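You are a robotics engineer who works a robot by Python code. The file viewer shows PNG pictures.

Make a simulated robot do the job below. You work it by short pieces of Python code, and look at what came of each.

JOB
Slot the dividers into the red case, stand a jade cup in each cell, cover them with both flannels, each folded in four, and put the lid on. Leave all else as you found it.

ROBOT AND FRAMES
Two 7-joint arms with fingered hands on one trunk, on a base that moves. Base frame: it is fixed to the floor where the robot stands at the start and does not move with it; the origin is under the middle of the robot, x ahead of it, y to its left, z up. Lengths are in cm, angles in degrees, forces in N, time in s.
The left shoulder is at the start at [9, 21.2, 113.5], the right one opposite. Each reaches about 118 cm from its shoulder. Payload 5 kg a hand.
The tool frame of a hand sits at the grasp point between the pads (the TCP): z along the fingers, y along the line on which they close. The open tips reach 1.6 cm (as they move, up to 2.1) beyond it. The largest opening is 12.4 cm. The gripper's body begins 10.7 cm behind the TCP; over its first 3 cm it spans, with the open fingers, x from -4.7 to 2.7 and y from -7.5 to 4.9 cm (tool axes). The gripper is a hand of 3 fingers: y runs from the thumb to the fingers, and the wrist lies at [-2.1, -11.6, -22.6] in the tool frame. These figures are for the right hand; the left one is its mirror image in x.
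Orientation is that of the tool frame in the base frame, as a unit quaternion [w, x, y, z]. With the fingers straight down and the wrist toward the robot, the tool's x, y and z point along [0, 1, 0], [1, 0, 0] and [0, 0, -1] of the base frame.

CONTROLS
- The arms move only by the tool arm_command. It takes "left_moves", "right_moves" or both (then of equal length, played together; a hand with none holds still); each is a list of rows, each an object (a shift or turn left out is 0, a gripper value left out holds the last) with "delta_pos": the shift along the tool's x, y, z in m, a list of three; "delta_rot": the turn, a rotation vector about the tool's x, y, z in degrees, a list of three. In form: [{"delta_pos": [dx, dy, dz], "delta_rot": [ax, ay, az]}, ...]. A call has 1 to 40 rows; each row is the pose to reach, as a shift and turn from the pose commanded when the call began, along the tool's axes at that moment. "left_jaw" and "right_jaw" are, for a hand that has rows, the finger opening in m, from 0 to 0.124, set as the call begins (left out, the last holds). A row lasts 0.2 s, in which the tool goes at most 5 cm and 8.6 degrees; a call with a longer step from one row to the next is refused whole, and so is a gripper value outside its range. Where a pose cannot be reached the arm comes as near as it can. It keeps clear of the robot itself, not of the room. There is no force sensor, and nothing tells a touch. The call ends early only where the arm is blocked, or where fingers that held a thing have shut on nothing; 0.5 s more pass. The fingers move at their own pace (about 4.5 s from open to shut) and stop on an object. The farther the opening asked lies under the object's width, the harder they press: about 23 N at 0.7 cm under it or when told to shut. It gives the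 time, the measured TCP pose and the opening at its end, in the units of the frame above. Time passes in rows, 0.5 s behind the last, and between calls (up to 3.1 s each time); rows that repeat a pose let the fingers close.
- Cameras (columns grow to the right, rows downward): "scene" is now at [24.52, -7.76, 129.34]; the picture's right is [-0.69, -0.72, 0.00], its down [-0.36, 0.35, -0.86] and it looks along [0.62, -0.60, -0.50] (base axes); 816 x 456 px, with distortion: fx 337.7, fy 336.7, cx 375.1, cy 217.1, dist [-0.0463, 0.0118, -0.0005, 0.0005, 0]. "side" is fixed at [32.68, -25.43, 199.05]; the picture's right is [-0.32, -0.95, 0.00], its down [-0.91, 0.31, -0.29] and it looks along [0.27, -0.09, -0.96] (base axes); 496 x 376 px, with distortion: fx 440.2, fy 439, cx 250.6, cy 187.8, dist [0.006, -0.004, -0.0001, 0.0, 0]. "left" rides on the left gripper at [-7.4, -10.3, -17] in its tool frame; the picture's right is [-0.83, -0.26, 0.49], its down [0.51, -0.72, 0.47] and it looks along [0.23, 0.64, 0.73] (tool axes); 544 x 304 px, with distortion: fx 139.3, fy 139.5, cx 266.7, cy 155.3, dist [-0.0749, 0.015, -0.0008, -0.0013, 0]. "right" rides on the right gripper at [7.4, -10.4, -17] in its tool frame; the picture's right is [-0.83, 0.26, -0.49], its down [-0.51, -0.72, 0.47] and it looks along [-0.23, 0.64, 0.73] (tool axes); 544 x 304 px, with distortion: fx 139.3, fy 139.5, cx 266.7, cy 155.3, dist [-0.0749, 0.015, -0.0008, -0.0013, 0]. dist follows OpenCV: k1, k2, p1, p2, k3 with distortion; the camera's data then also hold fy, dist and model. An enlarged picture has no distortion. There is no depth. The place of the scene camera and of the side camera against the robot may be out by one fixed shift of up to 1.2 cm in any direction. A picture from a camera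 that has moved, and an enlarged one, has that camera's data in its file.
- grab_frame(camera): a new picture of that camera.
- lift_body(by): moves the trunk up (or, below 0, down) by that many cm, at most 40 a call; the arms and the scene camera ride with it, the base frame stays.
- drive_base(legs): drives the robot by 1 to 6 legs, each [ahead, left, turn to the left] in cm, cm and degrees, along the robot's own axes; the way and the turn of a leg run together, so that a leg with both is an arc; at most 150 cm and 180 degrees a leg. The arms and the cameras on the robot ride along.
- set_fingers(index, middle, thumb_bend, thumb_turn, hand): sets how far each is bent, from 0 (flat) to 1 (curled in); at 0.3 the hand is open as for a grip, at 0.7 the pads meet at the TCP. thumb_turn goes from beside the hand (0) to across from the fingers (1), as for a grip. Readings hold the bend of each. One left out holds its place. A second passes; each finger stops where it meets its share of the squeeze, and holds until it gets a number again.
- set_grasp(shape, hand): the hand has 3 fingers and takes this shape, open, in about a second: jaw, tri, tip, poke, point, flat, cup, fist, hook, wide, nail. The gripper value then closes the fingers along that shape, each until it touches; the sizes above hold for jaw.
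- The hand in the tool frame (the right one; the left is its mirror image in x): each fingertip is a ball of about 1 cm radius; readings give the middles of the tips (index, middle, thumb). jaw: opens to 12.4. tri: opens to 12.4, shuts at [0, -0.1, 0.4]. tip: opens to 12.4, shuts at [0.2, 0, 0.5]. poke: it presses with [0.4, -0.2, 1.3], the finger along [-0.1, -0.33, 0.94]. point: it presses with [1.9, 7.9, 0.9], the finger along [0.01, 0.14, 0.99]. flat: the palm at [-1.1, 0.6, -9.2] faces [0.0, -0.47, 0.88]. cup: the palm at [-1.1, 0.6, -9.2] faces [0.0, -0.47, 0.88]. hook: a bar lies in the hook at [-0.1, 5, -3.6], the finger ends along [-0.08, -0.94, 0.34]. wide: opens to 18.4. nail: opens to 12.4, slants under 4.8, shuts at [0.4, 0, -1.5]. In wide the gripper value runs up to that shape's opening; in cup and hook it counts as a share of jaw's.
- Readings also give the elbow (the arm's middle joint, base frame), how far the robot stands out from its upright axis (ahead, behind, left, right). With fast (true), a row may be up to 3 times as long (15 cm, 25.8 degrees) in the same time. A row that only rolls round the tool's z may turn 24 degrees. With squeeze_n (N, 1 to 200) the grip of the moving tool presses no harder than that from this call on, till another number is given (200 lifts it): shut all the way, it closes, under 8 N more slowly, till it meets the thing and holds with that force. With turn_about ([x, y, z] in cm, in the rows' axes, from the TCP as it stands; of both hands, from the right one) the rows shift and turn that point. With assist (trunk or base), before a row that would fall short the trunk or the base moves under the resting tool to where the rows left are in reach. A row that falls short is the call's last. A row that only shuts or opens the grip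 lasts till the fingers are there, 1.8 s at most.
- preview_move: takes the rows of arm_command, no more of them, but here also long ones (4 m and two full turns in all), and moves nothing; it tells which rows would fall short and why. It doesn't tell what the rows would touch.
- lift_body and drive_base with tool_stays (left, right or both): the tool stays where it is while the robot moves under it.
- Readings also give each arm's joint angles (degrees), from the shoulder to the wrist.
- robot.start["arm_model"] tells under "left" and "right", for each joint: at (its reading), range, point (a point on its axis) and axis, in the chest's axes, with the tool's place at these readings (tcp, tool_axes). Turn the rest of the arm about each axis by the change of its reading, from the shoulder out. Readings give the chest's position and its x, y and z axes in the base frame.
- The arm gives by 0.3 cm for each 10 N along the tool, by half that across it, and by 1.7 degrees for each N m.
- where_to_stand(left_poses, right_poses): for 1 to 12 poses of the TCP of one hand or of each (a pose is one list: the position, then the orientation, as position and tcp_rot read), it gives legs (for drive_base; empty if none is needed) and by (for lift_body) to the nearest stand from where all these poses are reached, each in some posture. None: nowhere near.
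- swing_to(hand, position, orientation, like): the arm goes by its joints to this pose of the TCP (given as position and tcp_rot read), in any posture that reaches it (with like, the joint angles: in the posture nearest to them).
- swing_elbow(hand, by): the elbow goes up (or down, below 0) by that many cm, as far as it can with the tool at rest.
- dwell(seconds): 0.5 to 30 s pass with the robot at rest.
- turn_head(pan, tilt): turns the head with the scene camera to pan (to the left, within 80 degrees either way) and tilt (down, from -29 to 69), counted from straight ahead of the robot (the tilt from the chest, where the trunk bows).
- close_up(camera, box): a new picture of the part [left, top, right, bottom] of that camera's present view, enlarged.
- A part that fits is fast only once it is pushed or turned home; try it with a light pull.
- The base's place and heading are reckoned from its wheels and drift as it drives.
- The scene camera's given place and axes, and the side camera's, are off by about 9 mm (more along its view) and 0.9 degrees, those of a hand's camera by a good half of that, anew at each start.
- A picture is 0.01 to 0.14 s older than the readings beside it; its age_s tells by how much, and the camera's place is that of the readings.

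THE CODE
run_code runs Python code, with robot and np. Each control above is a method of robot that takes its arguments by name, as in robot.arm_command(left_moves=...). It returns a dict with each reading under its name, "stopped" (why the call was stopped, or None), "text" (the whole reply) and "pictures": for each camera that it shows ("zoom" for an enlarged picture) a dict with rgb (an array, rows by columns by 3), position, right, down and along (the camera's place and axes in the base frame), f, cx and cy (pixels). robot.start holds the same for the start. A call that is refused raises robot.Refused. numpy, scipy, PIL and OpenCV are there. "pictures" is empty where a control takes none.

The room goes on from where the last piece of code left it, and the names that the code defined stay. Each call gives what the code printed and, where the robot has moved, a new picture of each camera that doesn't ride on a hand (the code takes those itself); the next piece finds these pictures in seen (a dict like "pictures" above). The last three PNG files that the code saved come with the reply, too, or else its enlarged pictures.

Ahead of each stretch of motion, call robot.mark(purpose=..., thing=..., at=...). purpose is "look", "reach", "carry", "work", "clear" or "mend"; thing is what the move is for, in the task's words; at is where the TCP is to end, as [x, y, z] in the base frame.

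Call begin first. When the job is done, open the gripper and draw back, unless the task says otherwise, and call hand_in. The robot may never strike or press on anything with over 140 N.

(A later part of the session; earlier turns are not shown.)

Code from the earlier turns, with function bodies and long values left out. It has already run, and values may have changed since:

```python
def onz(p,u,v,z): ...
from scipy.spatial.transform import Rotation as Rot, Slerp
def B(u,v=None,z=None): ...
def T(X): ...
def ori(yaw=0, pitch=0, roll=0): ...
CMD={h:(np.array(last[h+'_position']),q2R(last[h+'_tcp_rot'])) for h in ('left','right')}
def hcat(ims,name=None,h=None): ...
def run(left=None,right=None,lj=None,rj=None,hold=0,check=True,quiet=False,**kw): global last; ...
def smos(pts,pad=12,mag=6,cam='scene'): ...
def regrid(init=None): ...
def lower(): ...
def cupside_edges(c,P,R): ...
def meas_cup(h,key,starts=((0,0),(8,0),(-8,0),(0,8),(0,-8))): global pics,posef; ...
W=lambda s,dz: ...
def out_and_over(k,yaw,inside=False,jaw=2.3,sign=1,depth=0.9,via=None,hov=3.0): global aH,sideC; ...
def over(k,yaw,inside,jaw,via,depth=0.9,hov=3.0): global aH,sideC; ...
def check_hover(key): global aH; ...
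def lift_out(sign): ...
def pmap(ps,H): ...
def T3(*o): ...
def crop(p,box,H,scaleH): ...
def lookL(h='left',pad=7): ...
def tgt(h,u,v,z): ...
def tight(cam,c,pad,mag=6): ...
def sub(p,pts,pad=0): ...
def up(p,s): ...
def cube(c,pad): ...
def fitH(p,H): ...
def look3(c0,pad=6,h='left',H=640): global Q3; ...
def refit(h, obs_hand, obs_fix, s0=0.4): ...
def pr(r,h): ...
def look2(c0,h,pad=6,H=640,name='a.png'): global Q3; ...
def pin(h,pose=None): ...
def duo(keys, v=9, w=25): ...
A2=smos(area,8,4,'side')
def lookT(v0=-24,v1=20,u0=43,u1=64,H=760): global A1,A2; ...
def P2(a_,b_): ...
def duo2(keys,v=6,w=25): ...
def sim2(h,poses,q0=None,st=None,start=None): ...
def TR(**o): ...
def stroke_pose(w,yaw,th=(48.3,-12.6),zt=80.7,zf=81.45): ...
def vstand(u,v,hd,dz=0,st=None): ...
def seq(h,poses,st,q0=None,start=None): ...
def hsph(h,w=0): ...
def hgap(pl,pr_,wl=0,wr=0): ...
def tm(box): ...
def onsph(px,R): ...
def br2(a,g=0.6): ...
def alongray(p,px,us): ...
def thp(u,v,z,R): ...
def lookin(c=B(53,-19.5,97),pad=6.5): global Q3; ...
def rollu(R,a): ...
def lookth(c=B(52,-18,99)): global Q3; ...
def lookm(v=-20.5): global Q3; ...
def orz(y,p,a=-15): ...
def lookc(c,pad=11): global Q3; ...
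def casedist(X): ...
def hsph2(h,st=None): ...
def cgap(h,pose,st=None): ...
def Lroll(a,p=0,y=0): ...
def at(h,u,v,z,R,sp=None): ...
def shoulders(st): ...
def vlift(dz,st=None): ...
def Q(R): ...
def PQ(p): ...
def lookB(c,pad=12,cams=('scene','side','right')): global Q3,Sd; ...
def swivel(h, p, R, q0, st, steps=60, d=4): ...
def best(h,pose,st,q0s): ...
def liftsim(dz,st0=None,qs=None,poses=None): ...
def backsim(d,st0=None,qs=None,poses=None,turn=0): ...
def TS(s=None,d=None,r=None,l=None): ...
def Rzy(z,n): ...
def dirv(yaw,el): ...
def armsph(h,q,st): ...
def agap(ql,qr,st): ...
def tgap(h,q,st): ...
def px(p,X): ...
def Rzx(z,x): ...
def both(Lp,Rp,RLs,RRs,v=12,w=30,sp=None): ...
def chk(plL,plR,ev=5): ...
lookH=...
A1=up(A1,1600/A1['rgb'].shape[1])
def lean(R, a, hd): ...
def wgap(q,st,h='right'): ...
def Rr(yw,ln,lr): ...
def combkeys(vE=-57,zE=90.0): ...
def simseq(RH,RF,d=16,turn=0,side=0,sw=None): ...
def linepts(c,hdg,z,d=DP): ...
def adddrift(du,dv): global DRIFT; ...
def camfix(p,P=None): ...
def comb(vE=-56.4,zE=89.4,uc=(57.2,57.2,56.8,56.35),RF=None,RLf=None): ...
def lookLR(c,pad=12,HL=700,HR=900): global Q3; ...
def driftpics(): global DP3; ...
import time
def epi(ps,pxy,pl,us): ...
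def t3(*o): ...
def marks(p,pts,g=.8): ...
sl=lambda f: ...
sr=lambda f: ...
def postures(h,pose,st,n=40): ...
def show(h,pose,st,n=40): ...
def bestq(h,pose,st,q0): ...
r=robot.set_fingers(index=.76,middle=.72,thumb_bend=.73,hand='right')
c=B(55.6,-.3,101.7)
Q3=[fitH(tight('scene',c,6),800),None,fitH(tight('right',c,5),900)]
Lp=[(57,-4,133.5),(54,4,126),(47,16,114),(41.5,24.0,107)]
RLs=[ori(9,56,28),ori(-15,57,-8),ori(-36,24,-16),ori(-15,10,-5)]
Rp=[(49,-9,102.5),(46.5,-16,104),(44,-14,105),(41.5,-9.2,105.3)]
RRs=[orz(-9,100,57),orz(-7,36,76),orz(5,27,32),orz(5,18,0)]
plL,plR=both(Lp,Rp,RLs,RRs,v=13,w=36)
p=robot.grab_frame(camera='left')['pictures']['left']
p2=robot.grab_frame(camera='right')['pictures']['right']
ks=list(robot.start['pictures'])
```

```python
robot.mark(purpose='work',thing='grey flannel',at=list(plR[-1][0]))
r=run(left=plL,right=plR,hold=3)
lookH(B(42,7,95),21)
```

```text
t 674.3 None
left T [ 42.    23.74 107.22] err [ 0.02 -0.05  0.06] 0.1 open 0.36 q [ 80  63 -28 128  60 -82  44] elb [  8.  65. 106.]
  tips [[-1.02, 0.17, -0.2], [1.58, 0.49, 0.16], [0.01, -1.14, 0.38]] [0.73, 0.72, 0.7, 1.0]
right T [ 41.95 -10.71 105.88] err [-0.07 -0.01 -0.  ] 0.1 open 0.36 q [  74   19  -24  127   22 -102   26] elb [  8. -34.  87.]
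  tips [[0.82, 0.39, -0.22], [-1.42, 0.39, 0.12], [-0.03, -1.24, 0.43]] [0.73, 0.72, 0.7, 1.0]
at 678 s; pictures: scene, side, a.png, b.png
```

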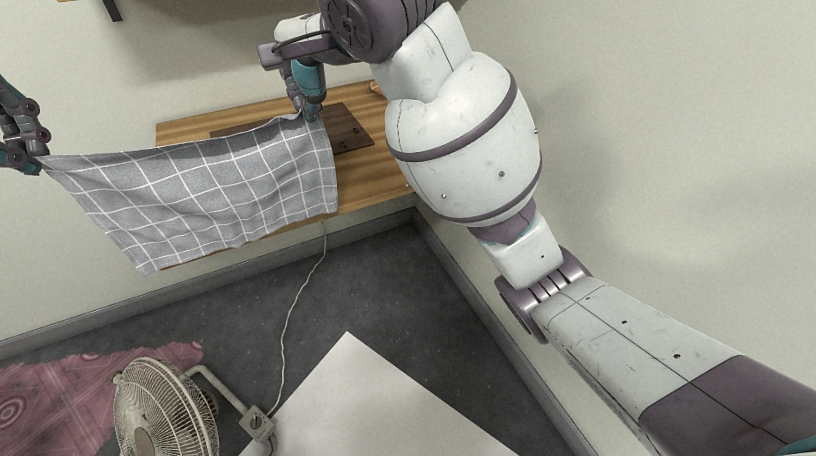

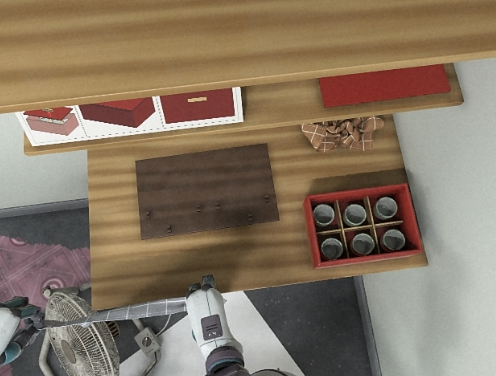

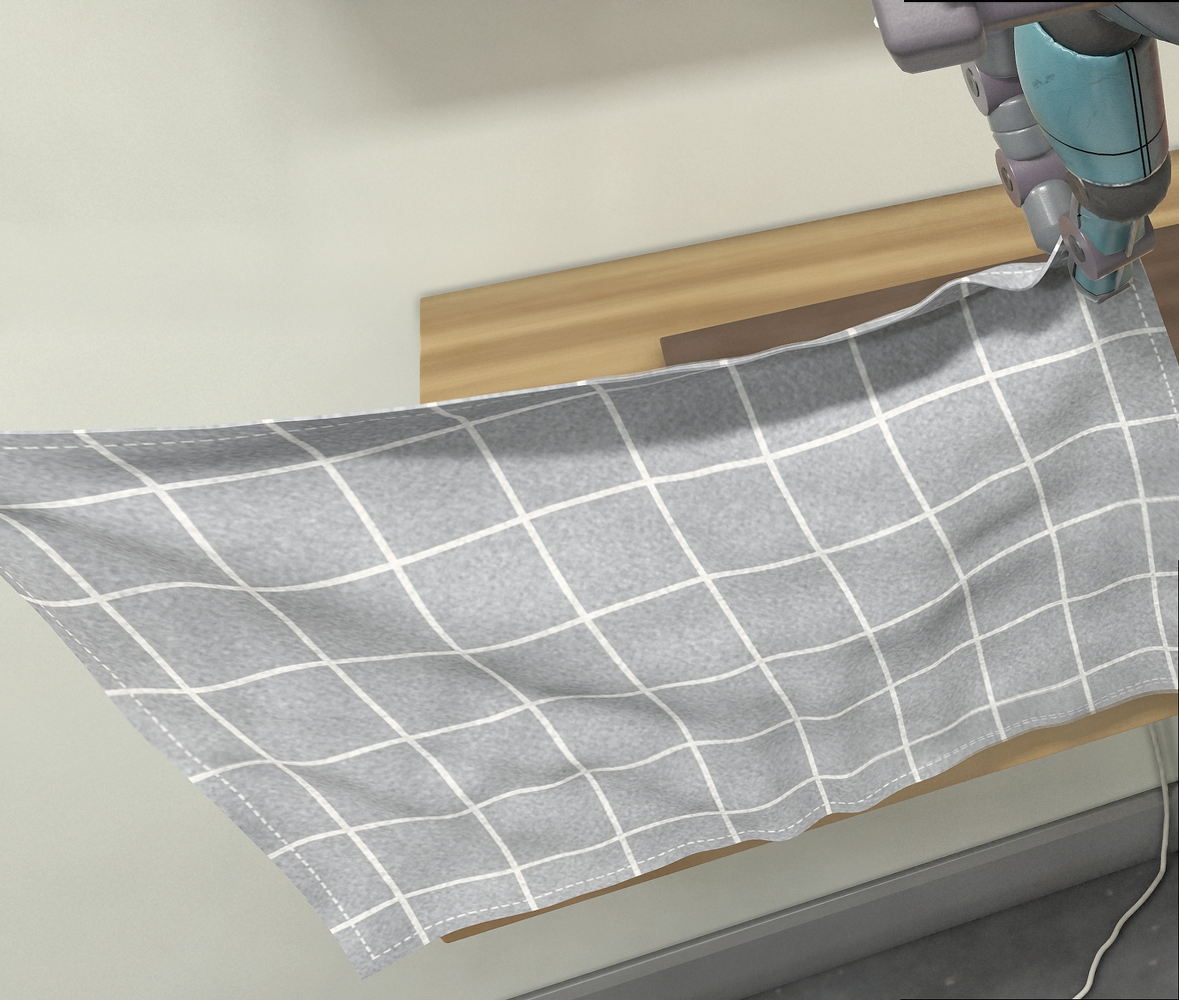

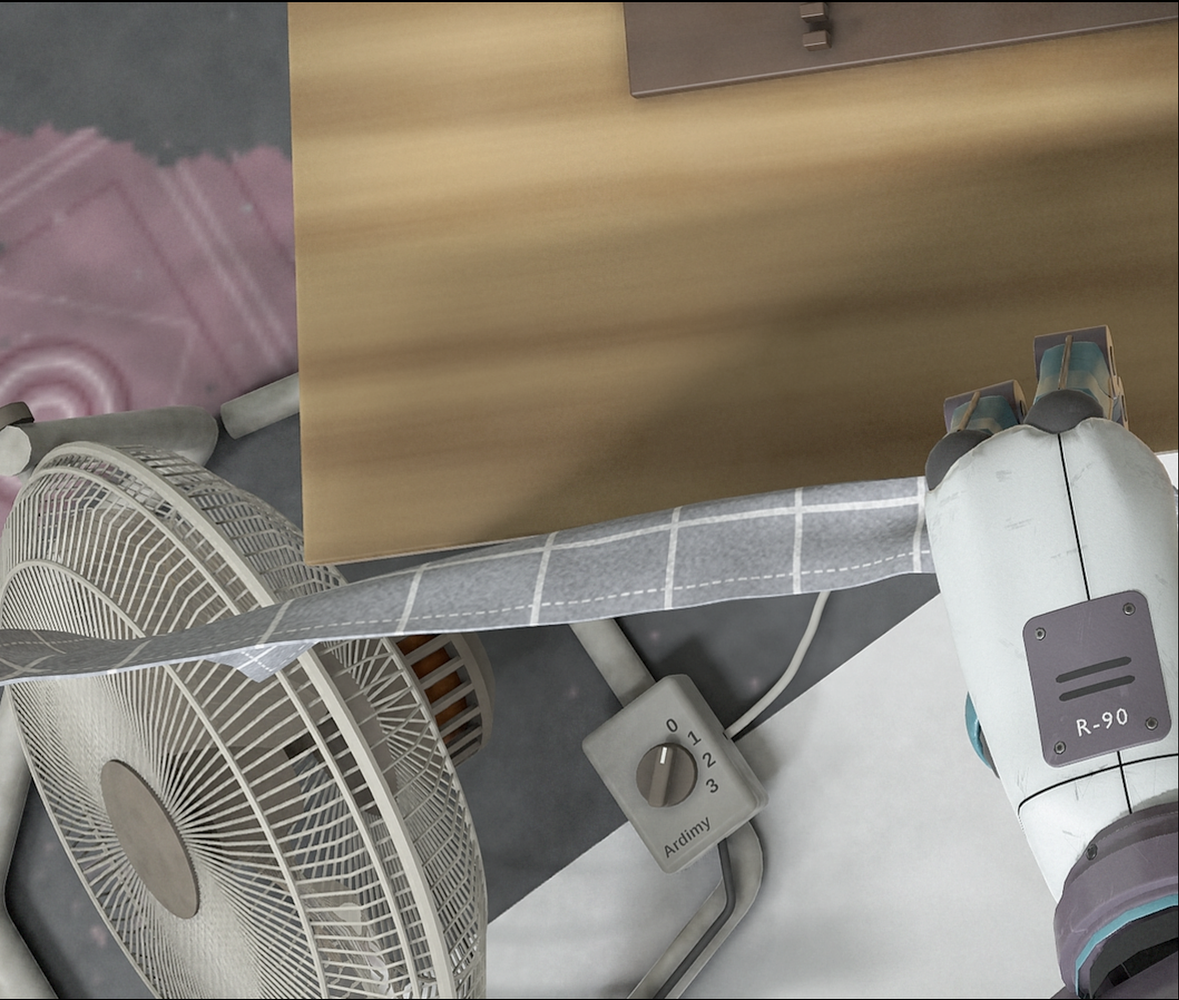

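```python
area=[B(41,28,110),B(41,-15,110),B(41,28,79),B(41,-15,79)]
W1=sub(smos(area,4,3),area,10); W1=up(W1,1700/W1['rgb'].shape[1]); hcat([br2(W1['rgb'],.85)],'a.png')
pl_=fitH(tight('left',B(*pin('left'))+B(0,-2,-2),7),800); pr_=fitH(tight('right',B(*pin('right'))+B(0,1,-2),7),800)
hcat([br2(pl_['rgb'],.8)],'b.png');hcat([br2(pr_['rgb'],.75)],'c.png'); print(pin('left'),pin('right'))
```

```text
[ 41.5  24.  107. ] [ 41.5  -9.2 105.3]
at 684 s; pictures: a.png, b.png, c.png
```

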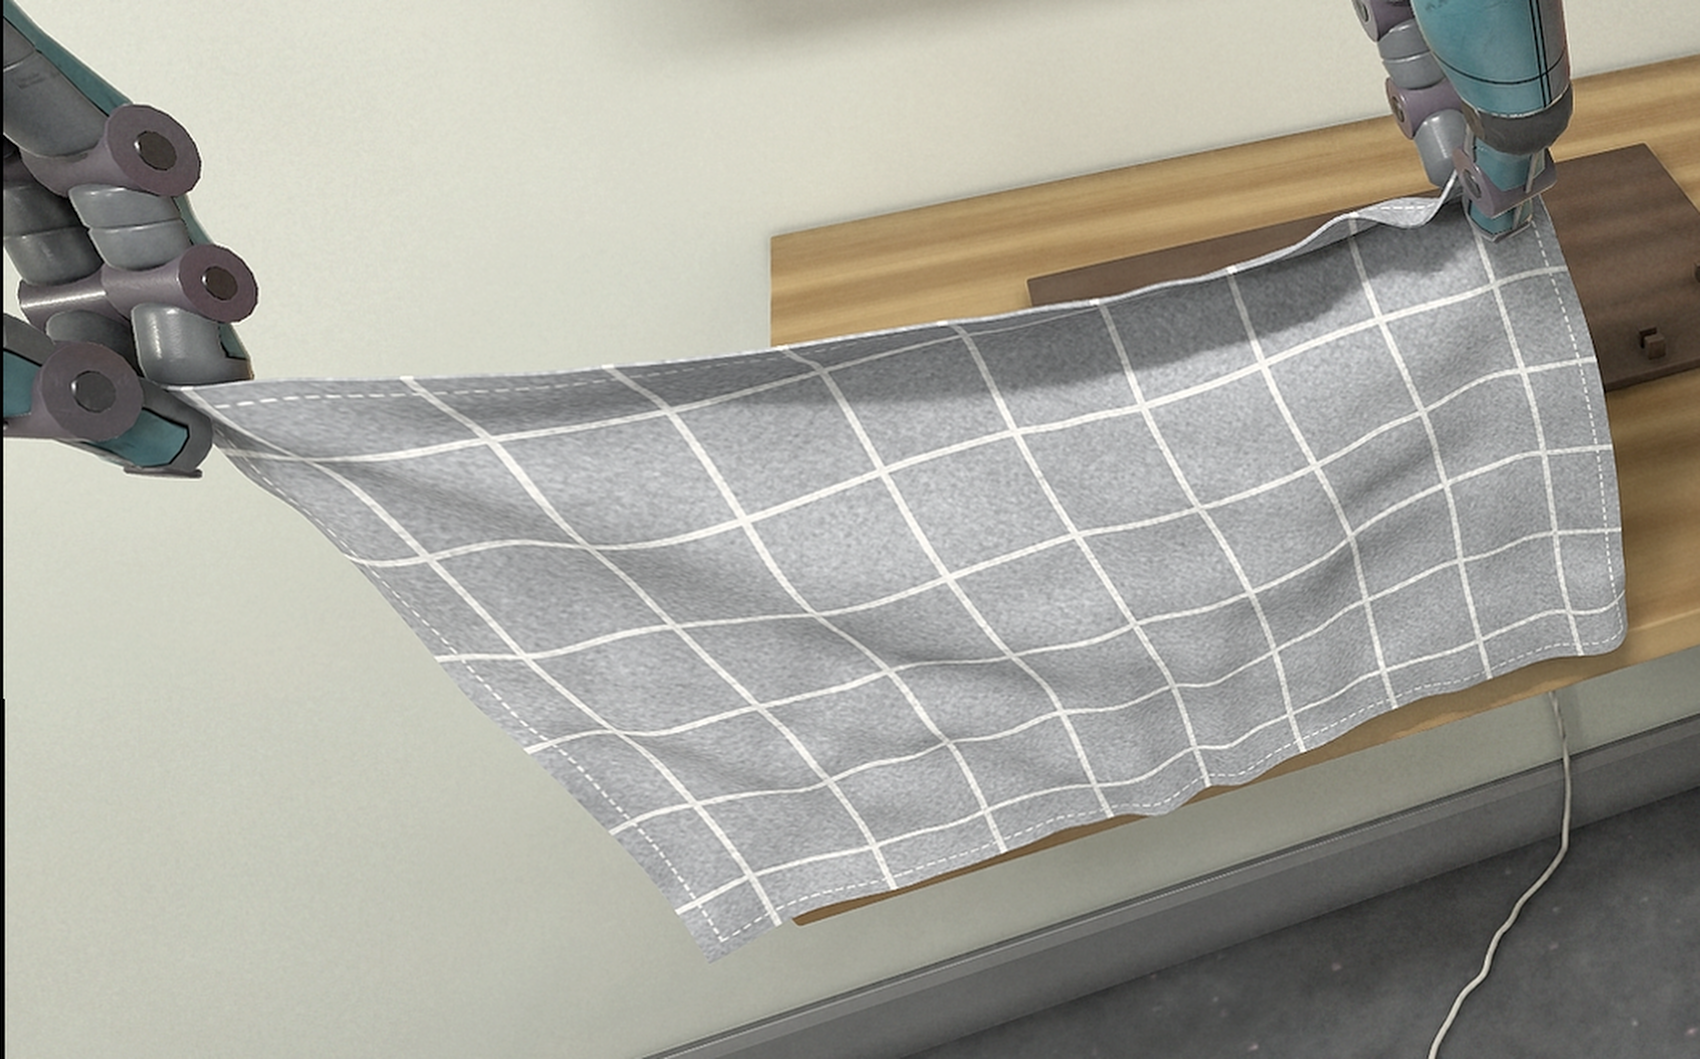

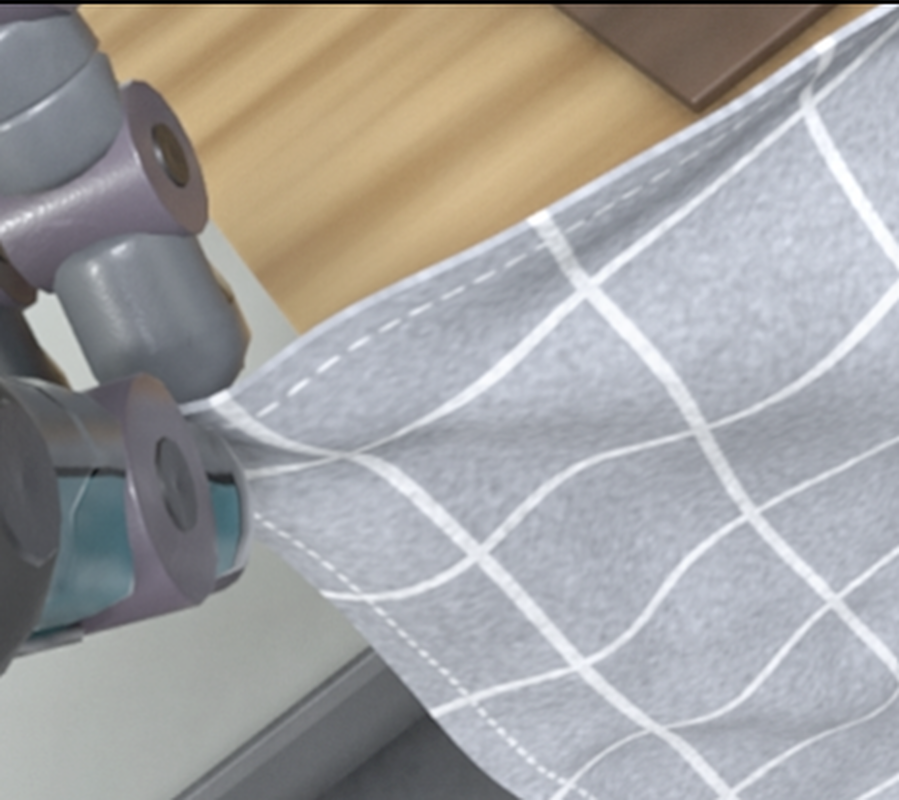

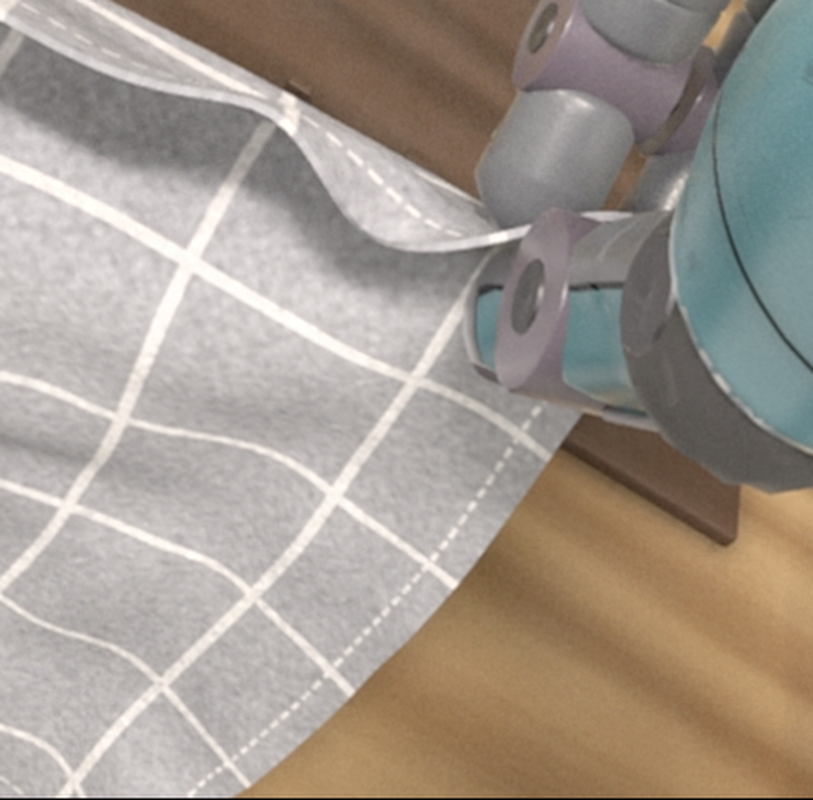

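```python
for nm,s,l in (('L1H1',(305,458),(345,456)),('L1H2',(429,555),(481,552)),('L1H3',(525,658),(582,665)),('L1H4',(620,732),(655,730)),('L2H1',(490,438),(587,289)),('L2H2',(593,548),(700,430)),('L1 top',(183,390),(220,399))):
    print(nm,t3((W1,s),(pl_,l)))
d=np.array([35,-25])
for nm,s,l in (('L9H2',(1495,285),(413,380)),('L9H3',(1523,372),(335,496)),('L9H4',(1543,453),(255,594)),('L9H5',(1555,535),(162,683)),('L8H2',(1383,322),(191,260))):
    print(nm,t3((W1,s),(pr_,l)),t3((W1,s),(pr_,np.array(l)+d)))
for nm,s in (('hemL',(710,962)),('L1hem',(779,922)),('L3hem',(1002,851)),('L5hem',(1207,786)),('L7hem',(1393,708)),('L9hem',(1580,654)),('hemR',(1624,640)),('L5H3',(1077,535)),('L5H4',(1137,623))):
    print(nm,alongray(camfix(W1),s,(41,42)))
```

```text
L1H1 (array([ 41.4,  23. , 104.7]), [0.37, 0.37])
L1H2 (array([ 41.6,  22.3, 100.8]), [0.37, 0.37])
L1H3 (array([41.5, 22.1, 96.6]), [0.34, 0.34])
L1H4 (array([42. , 21.7, 92.4]), [0.4, 0.4])
L2H1 (array([ 41.8,  19.2, 103.8]), [0.36, 0.36])
L2H2 (array([41.6, 18.7, 99.7]), [0.36, 0.36])
L1 top (array([ 40.9,  23.7, 107.5]), [0.3, 0.3])
L9H2 (array([ 41.9,  -9.1, 101.3]), [0.38, 0.38]) (array([ 43.7,  -9.7, 100.1]), [0.15, 0.15])
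L9H3 (array([42.4, -9.8, 97.2]), [0.34, 0.34]) (array([ 44.1, -10.4,  95.9]), [0.1, 0.1])
L9H4 (array([ 42.6, -10.1,  93.1]), [0.33, 0.33]) (array([ 44.3, -10.8,  91.8]), [0.08, 0.08])
L9H5 (array([ 42.6, -10.1,  88.9]), [0.33, 0.33]) (array([ 44.3, -10.8,  87.4]), [0.09, 0.09])
L8H2 (array([ 41.4,  -5.1, 101.4]), [0.37, 0.37]) (array([43.6, -5.5, 99.9]), [0.26, 0.26])
hemL [array([41. , 23.6, 81.8]), array([42. , 24.2, 80.7])]
L1hem [array([41. , 20.9, 82.7]), array([42. , 21.4, 81.7])]
L3hem [array([41. , 13.1, 82.8]), array([42. , 13.4, 81.7])]
L5hem [array([41. ,  5.4, 82.7]), array([42. ,  5.5, 81.7])]
L7hem [array([41. , -2.4, 83.8]), array([42. , -2.5, 82.8])]
L9hem [array([ 41. , -10.4,  83.5]), array([ 42. , -10.7,  82.5])]
hemR [array([ 41. , -12.4,  83.5]), array([ 42. , -12.7,  82.5])]
L5H3 [array([41. ,  6. , 96.4]), array([42. ,  6.1, 95.6])]
L5H4 [array([41. ,  5.3, 92. ]), array([42. ,  5.4, 91.1])]
at 684 s; pictures: none, as the robot has not moved
```

```python
print(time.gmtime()[3:5],pin('left'),pin('right'))
vL,vR=25.2,-8.4
RL1=ori(-12,10,-5); RR1=orz(5,20,0)
Lp=[(41.8,vL,102.3),(50.5,vL,102),(59.5,vL,93.3),(64,vL,93)]
Rp=[(41.8,vR,100.0),(49.9,vR,99.8),(58.4,vR,91.3),(63.0,vR,90.9)]
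plL,plR=both(Lp,Rp,[RL1]*4,[RR1]*4,sp=[7,8,8,6])
chk(plL,plR,6)
```

```text
(14, 17) [ 41.5  24.  107. ] [ 41.5  -9.2 105.3]
   5 [ 43.  25. 102.] [ 74  65 -29 129  54 -78  47] m 15 e 0.0 elb [  6.  66. 105.] wr [ 28.  32. 122.]
   11 [ 53.  25. 102.] [ 79  56 -33 114  52 -76  38] m 30 e 0.0 elb [ 11.  61. 102.] wr [ 38.  32. 121.]
   17 [59. 25. 94.] [ 77  51 -36 103  47 -68  33] m 41 e 0.0 elb [13. 58. 99.] wr [ 45.  32. 114.]
   23 [64. 25. 93.] [ 81  47 -38  94  48 -66  28] m 49 e 0.0 elb [15. 55. 99.] wr [ 50.  32. 113.]
   5 [ 43. -10. 101.] [ 67  20 -26 127  17 -95  27] m 17 e 0.0 elb [  4. -34.  84.] wr [ 24. -14. 118.]
   11 [ 52. -10. 100.] [ 72  17 -27 113  17 -87  24] m 28 e 0.0 elb [  8. -33.  86.] wr [ 34. -14. 117.]
   17 [ 58. -10.  92.] [ 71  15 -29 102  15 -74  22] m 38 e 0.0 elb [  7. -31.  85.] wr [ 40. -14. 109.]
   23 [ 64. -10.  91.] [ 75  13 -29  92  15 -70  20] m 36 e 0.0 elb [ 10. -30.  87.] wr [ 45. -14. 109.]
n 24 dist [33.3, 33.5, 33.7, 33.7, 33.7, 33.7, 33.7, 33.7, 33.7, 33.7, 33.7, 33.7]
agap (21.2, (8, 8)) tab 8.8 11.3 case (23.4, 17, 49.3)
every row is in reach
left fingertips at the last pose, as now bent (base frame): [[68.0, 10.1, 93.5], [69.3, 12.2, 93.0], [67.2, 11.5, 92.6]]
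right fingertips at the last pose, as now bent (base frame): [[60.4, -22.2, 91.9], [60.2, -24.5, 91.6], [59.0, -22.8,
at 687 s; pictures: scene, side
```

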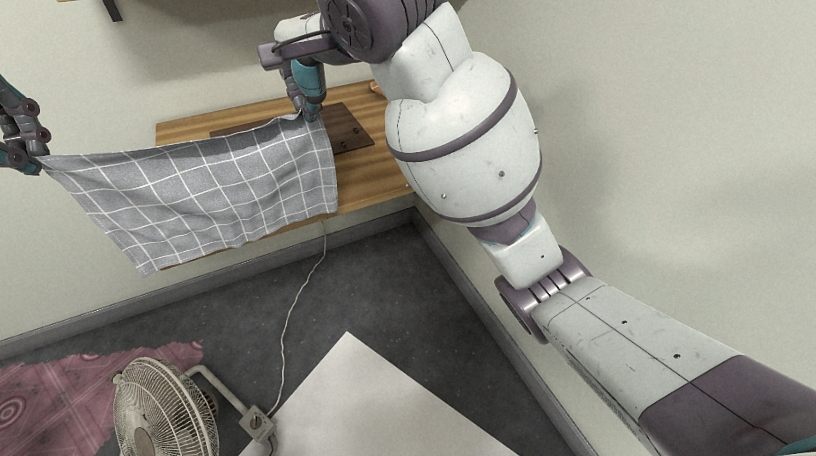

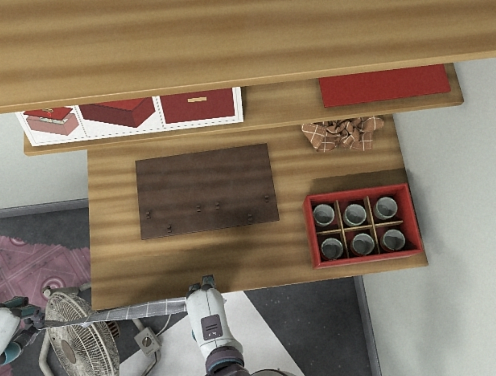

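```python
robot.mark(purpose='work',thing='grey flannel, first fold',at=list(plR[-1][0]))
r=run(left=plL,right=plR,hold=1)
def lookD(v0=-17,v1=29,u0=42,u1=66,z1=94):
    global A1,A2
    for _ in range(6): robot.grab_frame(camera='side')
    area=[B(u0,v0,79),B(u0,v1,77),B(u1,v0,z1),B(u1,v1,z1)]
    A1=sub(smos(area,6,3),area,12);A2=sub(smos(area,6,4,'side'),area,12)
    A1=up(A1,1700/A1['rgb'].shape[1]);A2=up(A2,1500/A2['rgb'].shape[1])
    hcat([br2(A1['rgb'],.85)],'a.png');hcat([br2(A2['rgb'],.85)],'b.png')
lookD()
```

```text
t 692.9 None
left T [64.39 25.   93.19] err [-0.07 -0.01  0.03] 0.2 open 0.36 q [ 81  47 -38  94  48 -66  28] elb [15. 56. 99.]
  tips [[-1.02, 0.17, -0.2], [1.58, 0.49, 0.16], [0.01, -1.14, 0.38]] [0.73, 0.72, 0.7, 1.0]
right T [63.45 -9.92 91.52] err [-0.07 -0.01  0.03] 0.2 open 0.38 q [ 74  13 -29  92  15 -70  20] elb [ 10. -29.  87.]
  tips [[0.82, 0.39, -0.22], [-1.42, 0.39, 0.12], [-0.03, -1.24, 0.43]] [0.73, 0.72, 0.7, 1.0]
at 693 s; pictures: scene, side, a.png, b.png
```

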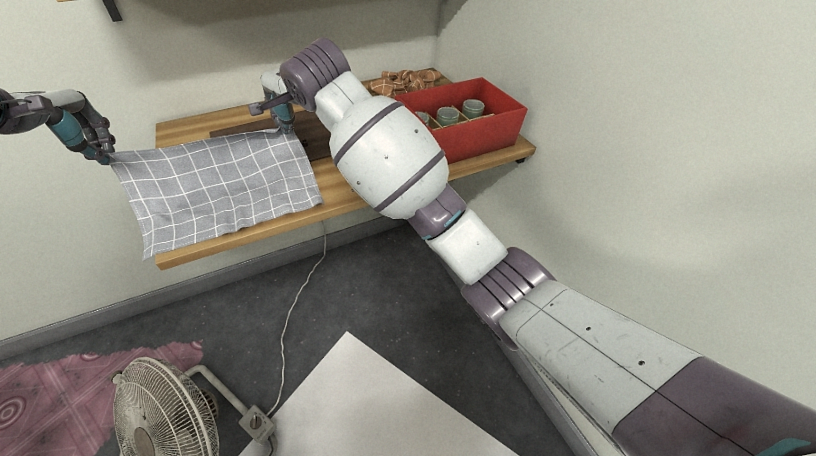

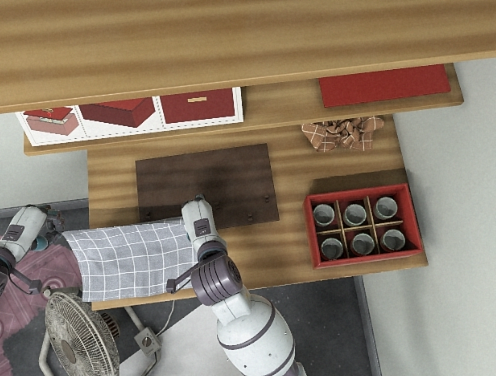

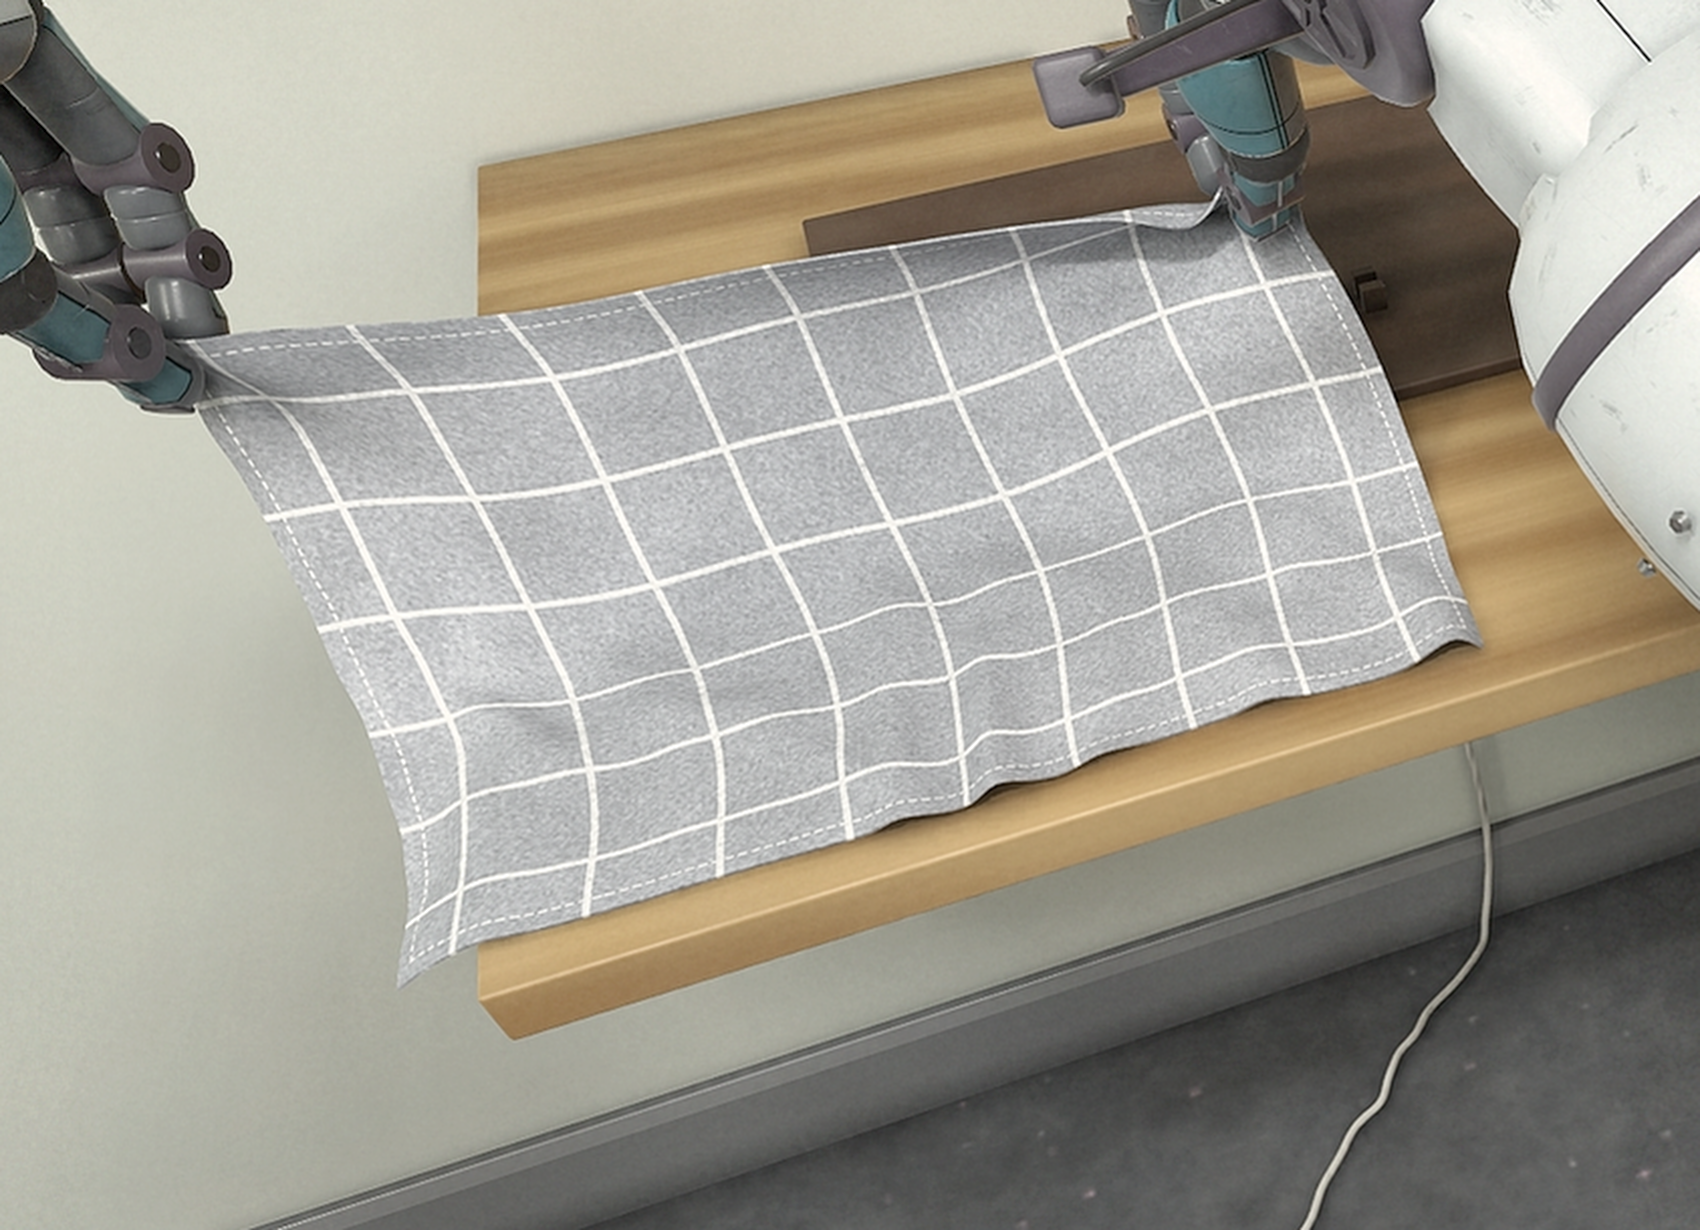

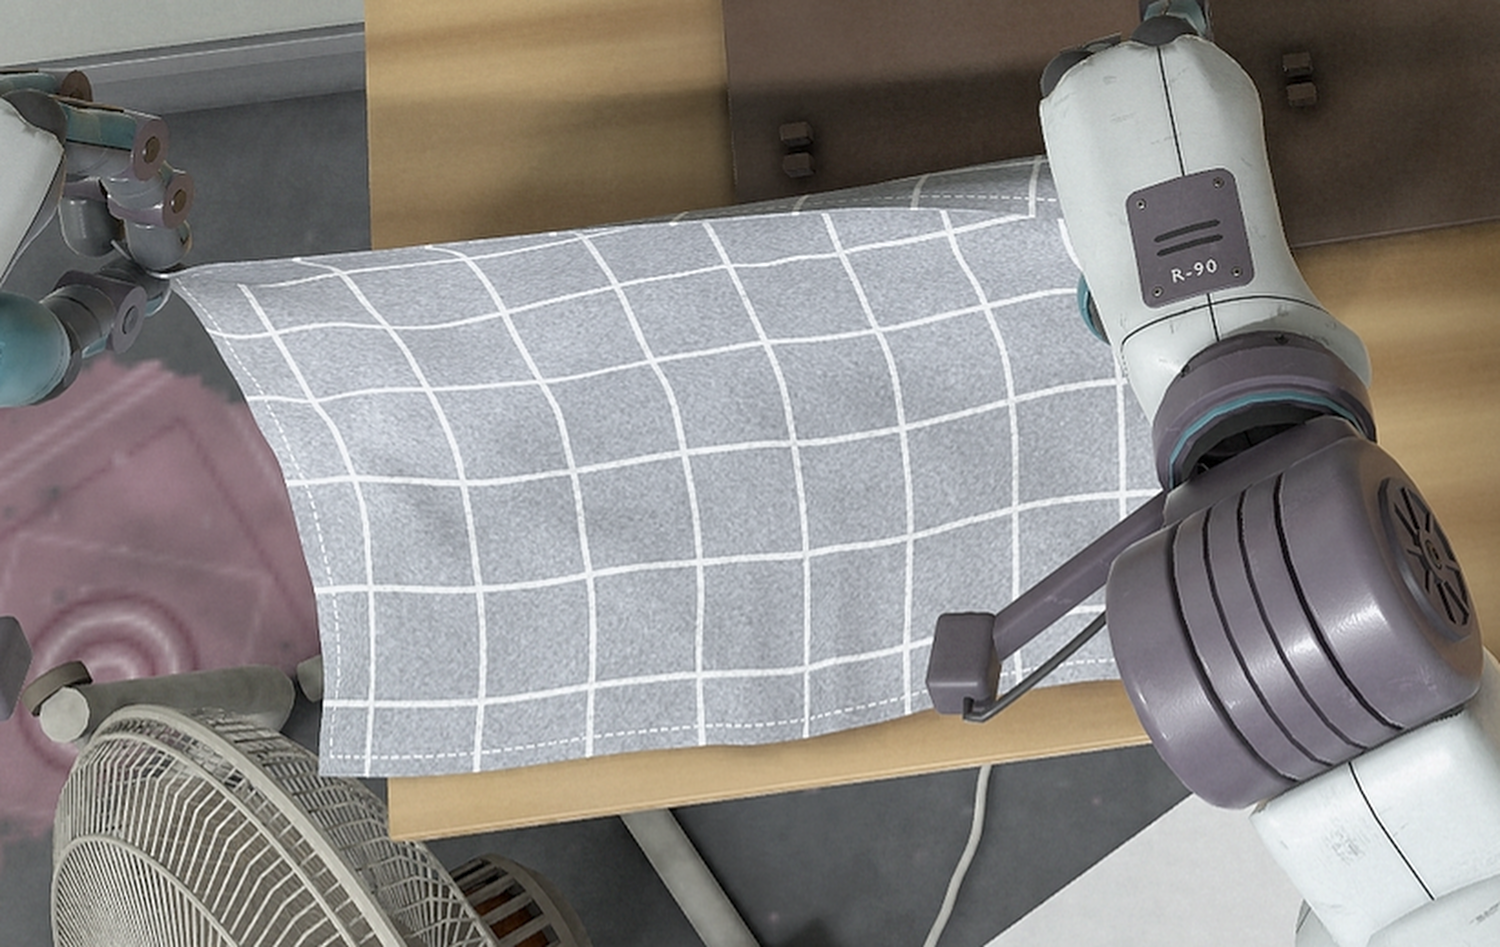

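```python
for nm,a_,b_ in (('hemL',(399,988),(320,774)),('L1hem',(453,953),(367,775)),('L2hem',(586,915),(476,770)),('L4hem',(851,837),(701,743)),('L5hem',(966,805),(805,737)),('L2H4',(577,700),(464,484)),('L2H3',(532,606),(428,386)),('L5H4',(932,604),(795,443)),('L5H3',(892,523),(766,343)),('L7H4',(1149,533),(1012,400)),('L7H3',(1110,452),(985,305))):
    print(nm,P2(a_,b_),T(onz(camfix(A1),*a_,80.6)).round(1),T(onz(camfix(A2),*b_,80.6)).round(1))
for nm,a_ in (('L7hem',(1193,727)),('L9hem',(1416,659)),('hemR',(1481,647)),('RH5',(1441,537)),('corner',(480,999))): print(nm,T(onz(camfix(A1),*a_,80.55)).round(1))
print(T(onz(camfix(A2),390,838,80.4)))
```

```text
hemL (array([46.79, 24.67, 79.8 ]), 0.01) [46.  24.3 80.6] [46.7 24.4 80.6]
L1hem (array([46.45, 22.62, 80.92]), 0.0) [46.8 22.8 80.6] [46.5 22.7 80.6]
L2hem (array([46.11, 18.69, 81.15]), 0.01) [46.7 18.9 80.6] [46.1 18.8 80.6]
L4hem (array([46.02, 10.67, 81.11]), 0.02) [46.5 10.8 80.6] [46.  10.8 80.6]
L5hem (array([45.74,  6.96, 81.23]), 0.05) [46.4  7.1 80.6] [45.8  7.  80.6]
L2H4 (array([56.37, 18.65, 81.14]), 0.08) [57.  18.8 80.6] [56.5 18.9 80.6]
L2H3 (array([59.83, 19.26, 82.91]), 0.08) [62.8 20.1 80.6] [60.3 20.1 80.6]
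L5H4 (array([56.33,  6.6 , 81.07]), 0.02) [56.9  6.6 80.6] [56.4  6.7 80.6]
L5H3 (array([59.94,  7.15, 82.31]), 0.03) [62.2  7.3 80.6] [60.3  7.5 80.6]
L7H4 (array([56.87, -1.49, 81.14]), 0.03) [57.5 -1.5 80.6] [57.  -1.4 80.6]
L7H3 (array([60.22, -1.05, 82.73]), 0.07) [63.  -1.2 80.6] [60.6 -0.7 80.6]
L7hem [46.8 -0.7 80.5]
L9hem [46.8 -8.8 80.5]
hemR [ 46.4 -11.2  80.5]
RH5 [ 52.7 -11.7  80.5]
corner [44.6 22.  80.5]
[44.19 22.04 80.4 ]
at 693 s; pictures: none, as the robot has not moved
```

```python
Lp=[(60.5,24.9,92),(56,24.6,90.8),(51.7,24.3,88),(48.7,24.15,84.9),(47.7,24.1,82.9)]
Rp=[(60,-8.7,90),(56.3,-8.9,89),(52.8,-9.1,86.8),(50.4,-9.25,84.4),(49.6,-9.3,82.9)]
RL2=ori(-14,30,-5); RR2=orz(5,30,0)
SL=Slerp([0,1],Rot.from_matrix([CMD['left'][1],RL2])); SR=Slerp([0,1],Rot.from_matrix([CMD['right'][1],RR2])); fr=[.15,.4,.7,.9,1]
plL,plR=both(Lp,Rp,[SL(f).as_matrix() for f in fr],[SR(f).as_matrix() for f in fr],sp=[7,7,7,6,4])
chk(plL,plR,8)
robot.mark(purpose='work',thing='grey flannel, first fold',at=list(plR[-1][0]))
r=run(left=plL,right=plR,hold=1)
lookD(z1=85)
```

```text
7 [56. 24. 91.] [ 68  55 -34 111  39 -58  39] m 33 e 0.0 elb [ 8. 61. 97.] wr [ 40.  32. 108.]
   15 [49. 24. 85.] [ 47  59 -28 122  18 -45  52] m 22 e 0.0 elb [-1. 64. 94.] wr [30. 33. 99.]
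   19 [48. 24. 83.] [ 44  58 -27 122  13 -42  54] m 22 e 0.0 elb [-3. 64. 93.] wr [29. 33. 97.]
   7 [ 57. -10.  90.] [ 65  17 -28 105  12 -69  23] m 39 e 0.0 elb [  4. -32.  82.] wr [ 37. -14. 105.]
   15 [ 51. -11.  85.] [ 54  20 -28 114   5 -61  25] m 30 e 0.0 elb [ -5. -33.  78.] wr [ 30. -15.  99.]
   19 [ 50. -11.  84.] [ 52  20 -28 114   4 -59  26] m 30 e 0.0 elb [ -6. -33.  77.] wr [ 29. -15.  97.]
n 20 dist [33.7, 33.7, 33.6, 33.6, 33.5, 33.4, 33.4, 33.4, 33.5, 33.5]
agap (21.3, (8, 8)) tab 0.4 1.4 case (22.3, 15, 48.1)
every row is in reach
left fingertips at the last pose, as now bent (base frame): [[51.6, 12.5, 83.5], [53.1, 14.5, 83.2], [51.2, 13.7, 82.2]]
right fingertips at the last pose, as now bent (base frame): [[47.0, -20.2, 83.9], [46.9, -22.5, 83.7], [45.8, -20.9,
t 697.6 None
left T [48.04 23.89 83.16] err [-0.05 -0.03  0.03] 0.3 open 0.35 q [ 44  58 -27 122  14 -42  53] elb [-3. 64. 93.]
  tips [[-1.02, 0.17, -0.2], [1.58, 0.49, 0.16], [0.01, -1.14, 0.38]] [0.73, 0.72, 0.7, 1.0]
right T [ 49.96 -10.84  83.6 ] err [-0.1  -0.03  0.08] 0.3 open 0.38 q [ 52  21 -28 114   4 -59  26] elb [ -6. -33.  78.]
  tips [[0.81, 0.37, -0.07], [-1.42, 0.39, 0.12], [-0.03, -1.24, 0.43]] [0.73, 0.72, 0.7, 1.0]
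at 698 s; pictures: scene, side, a.png, b.png
```

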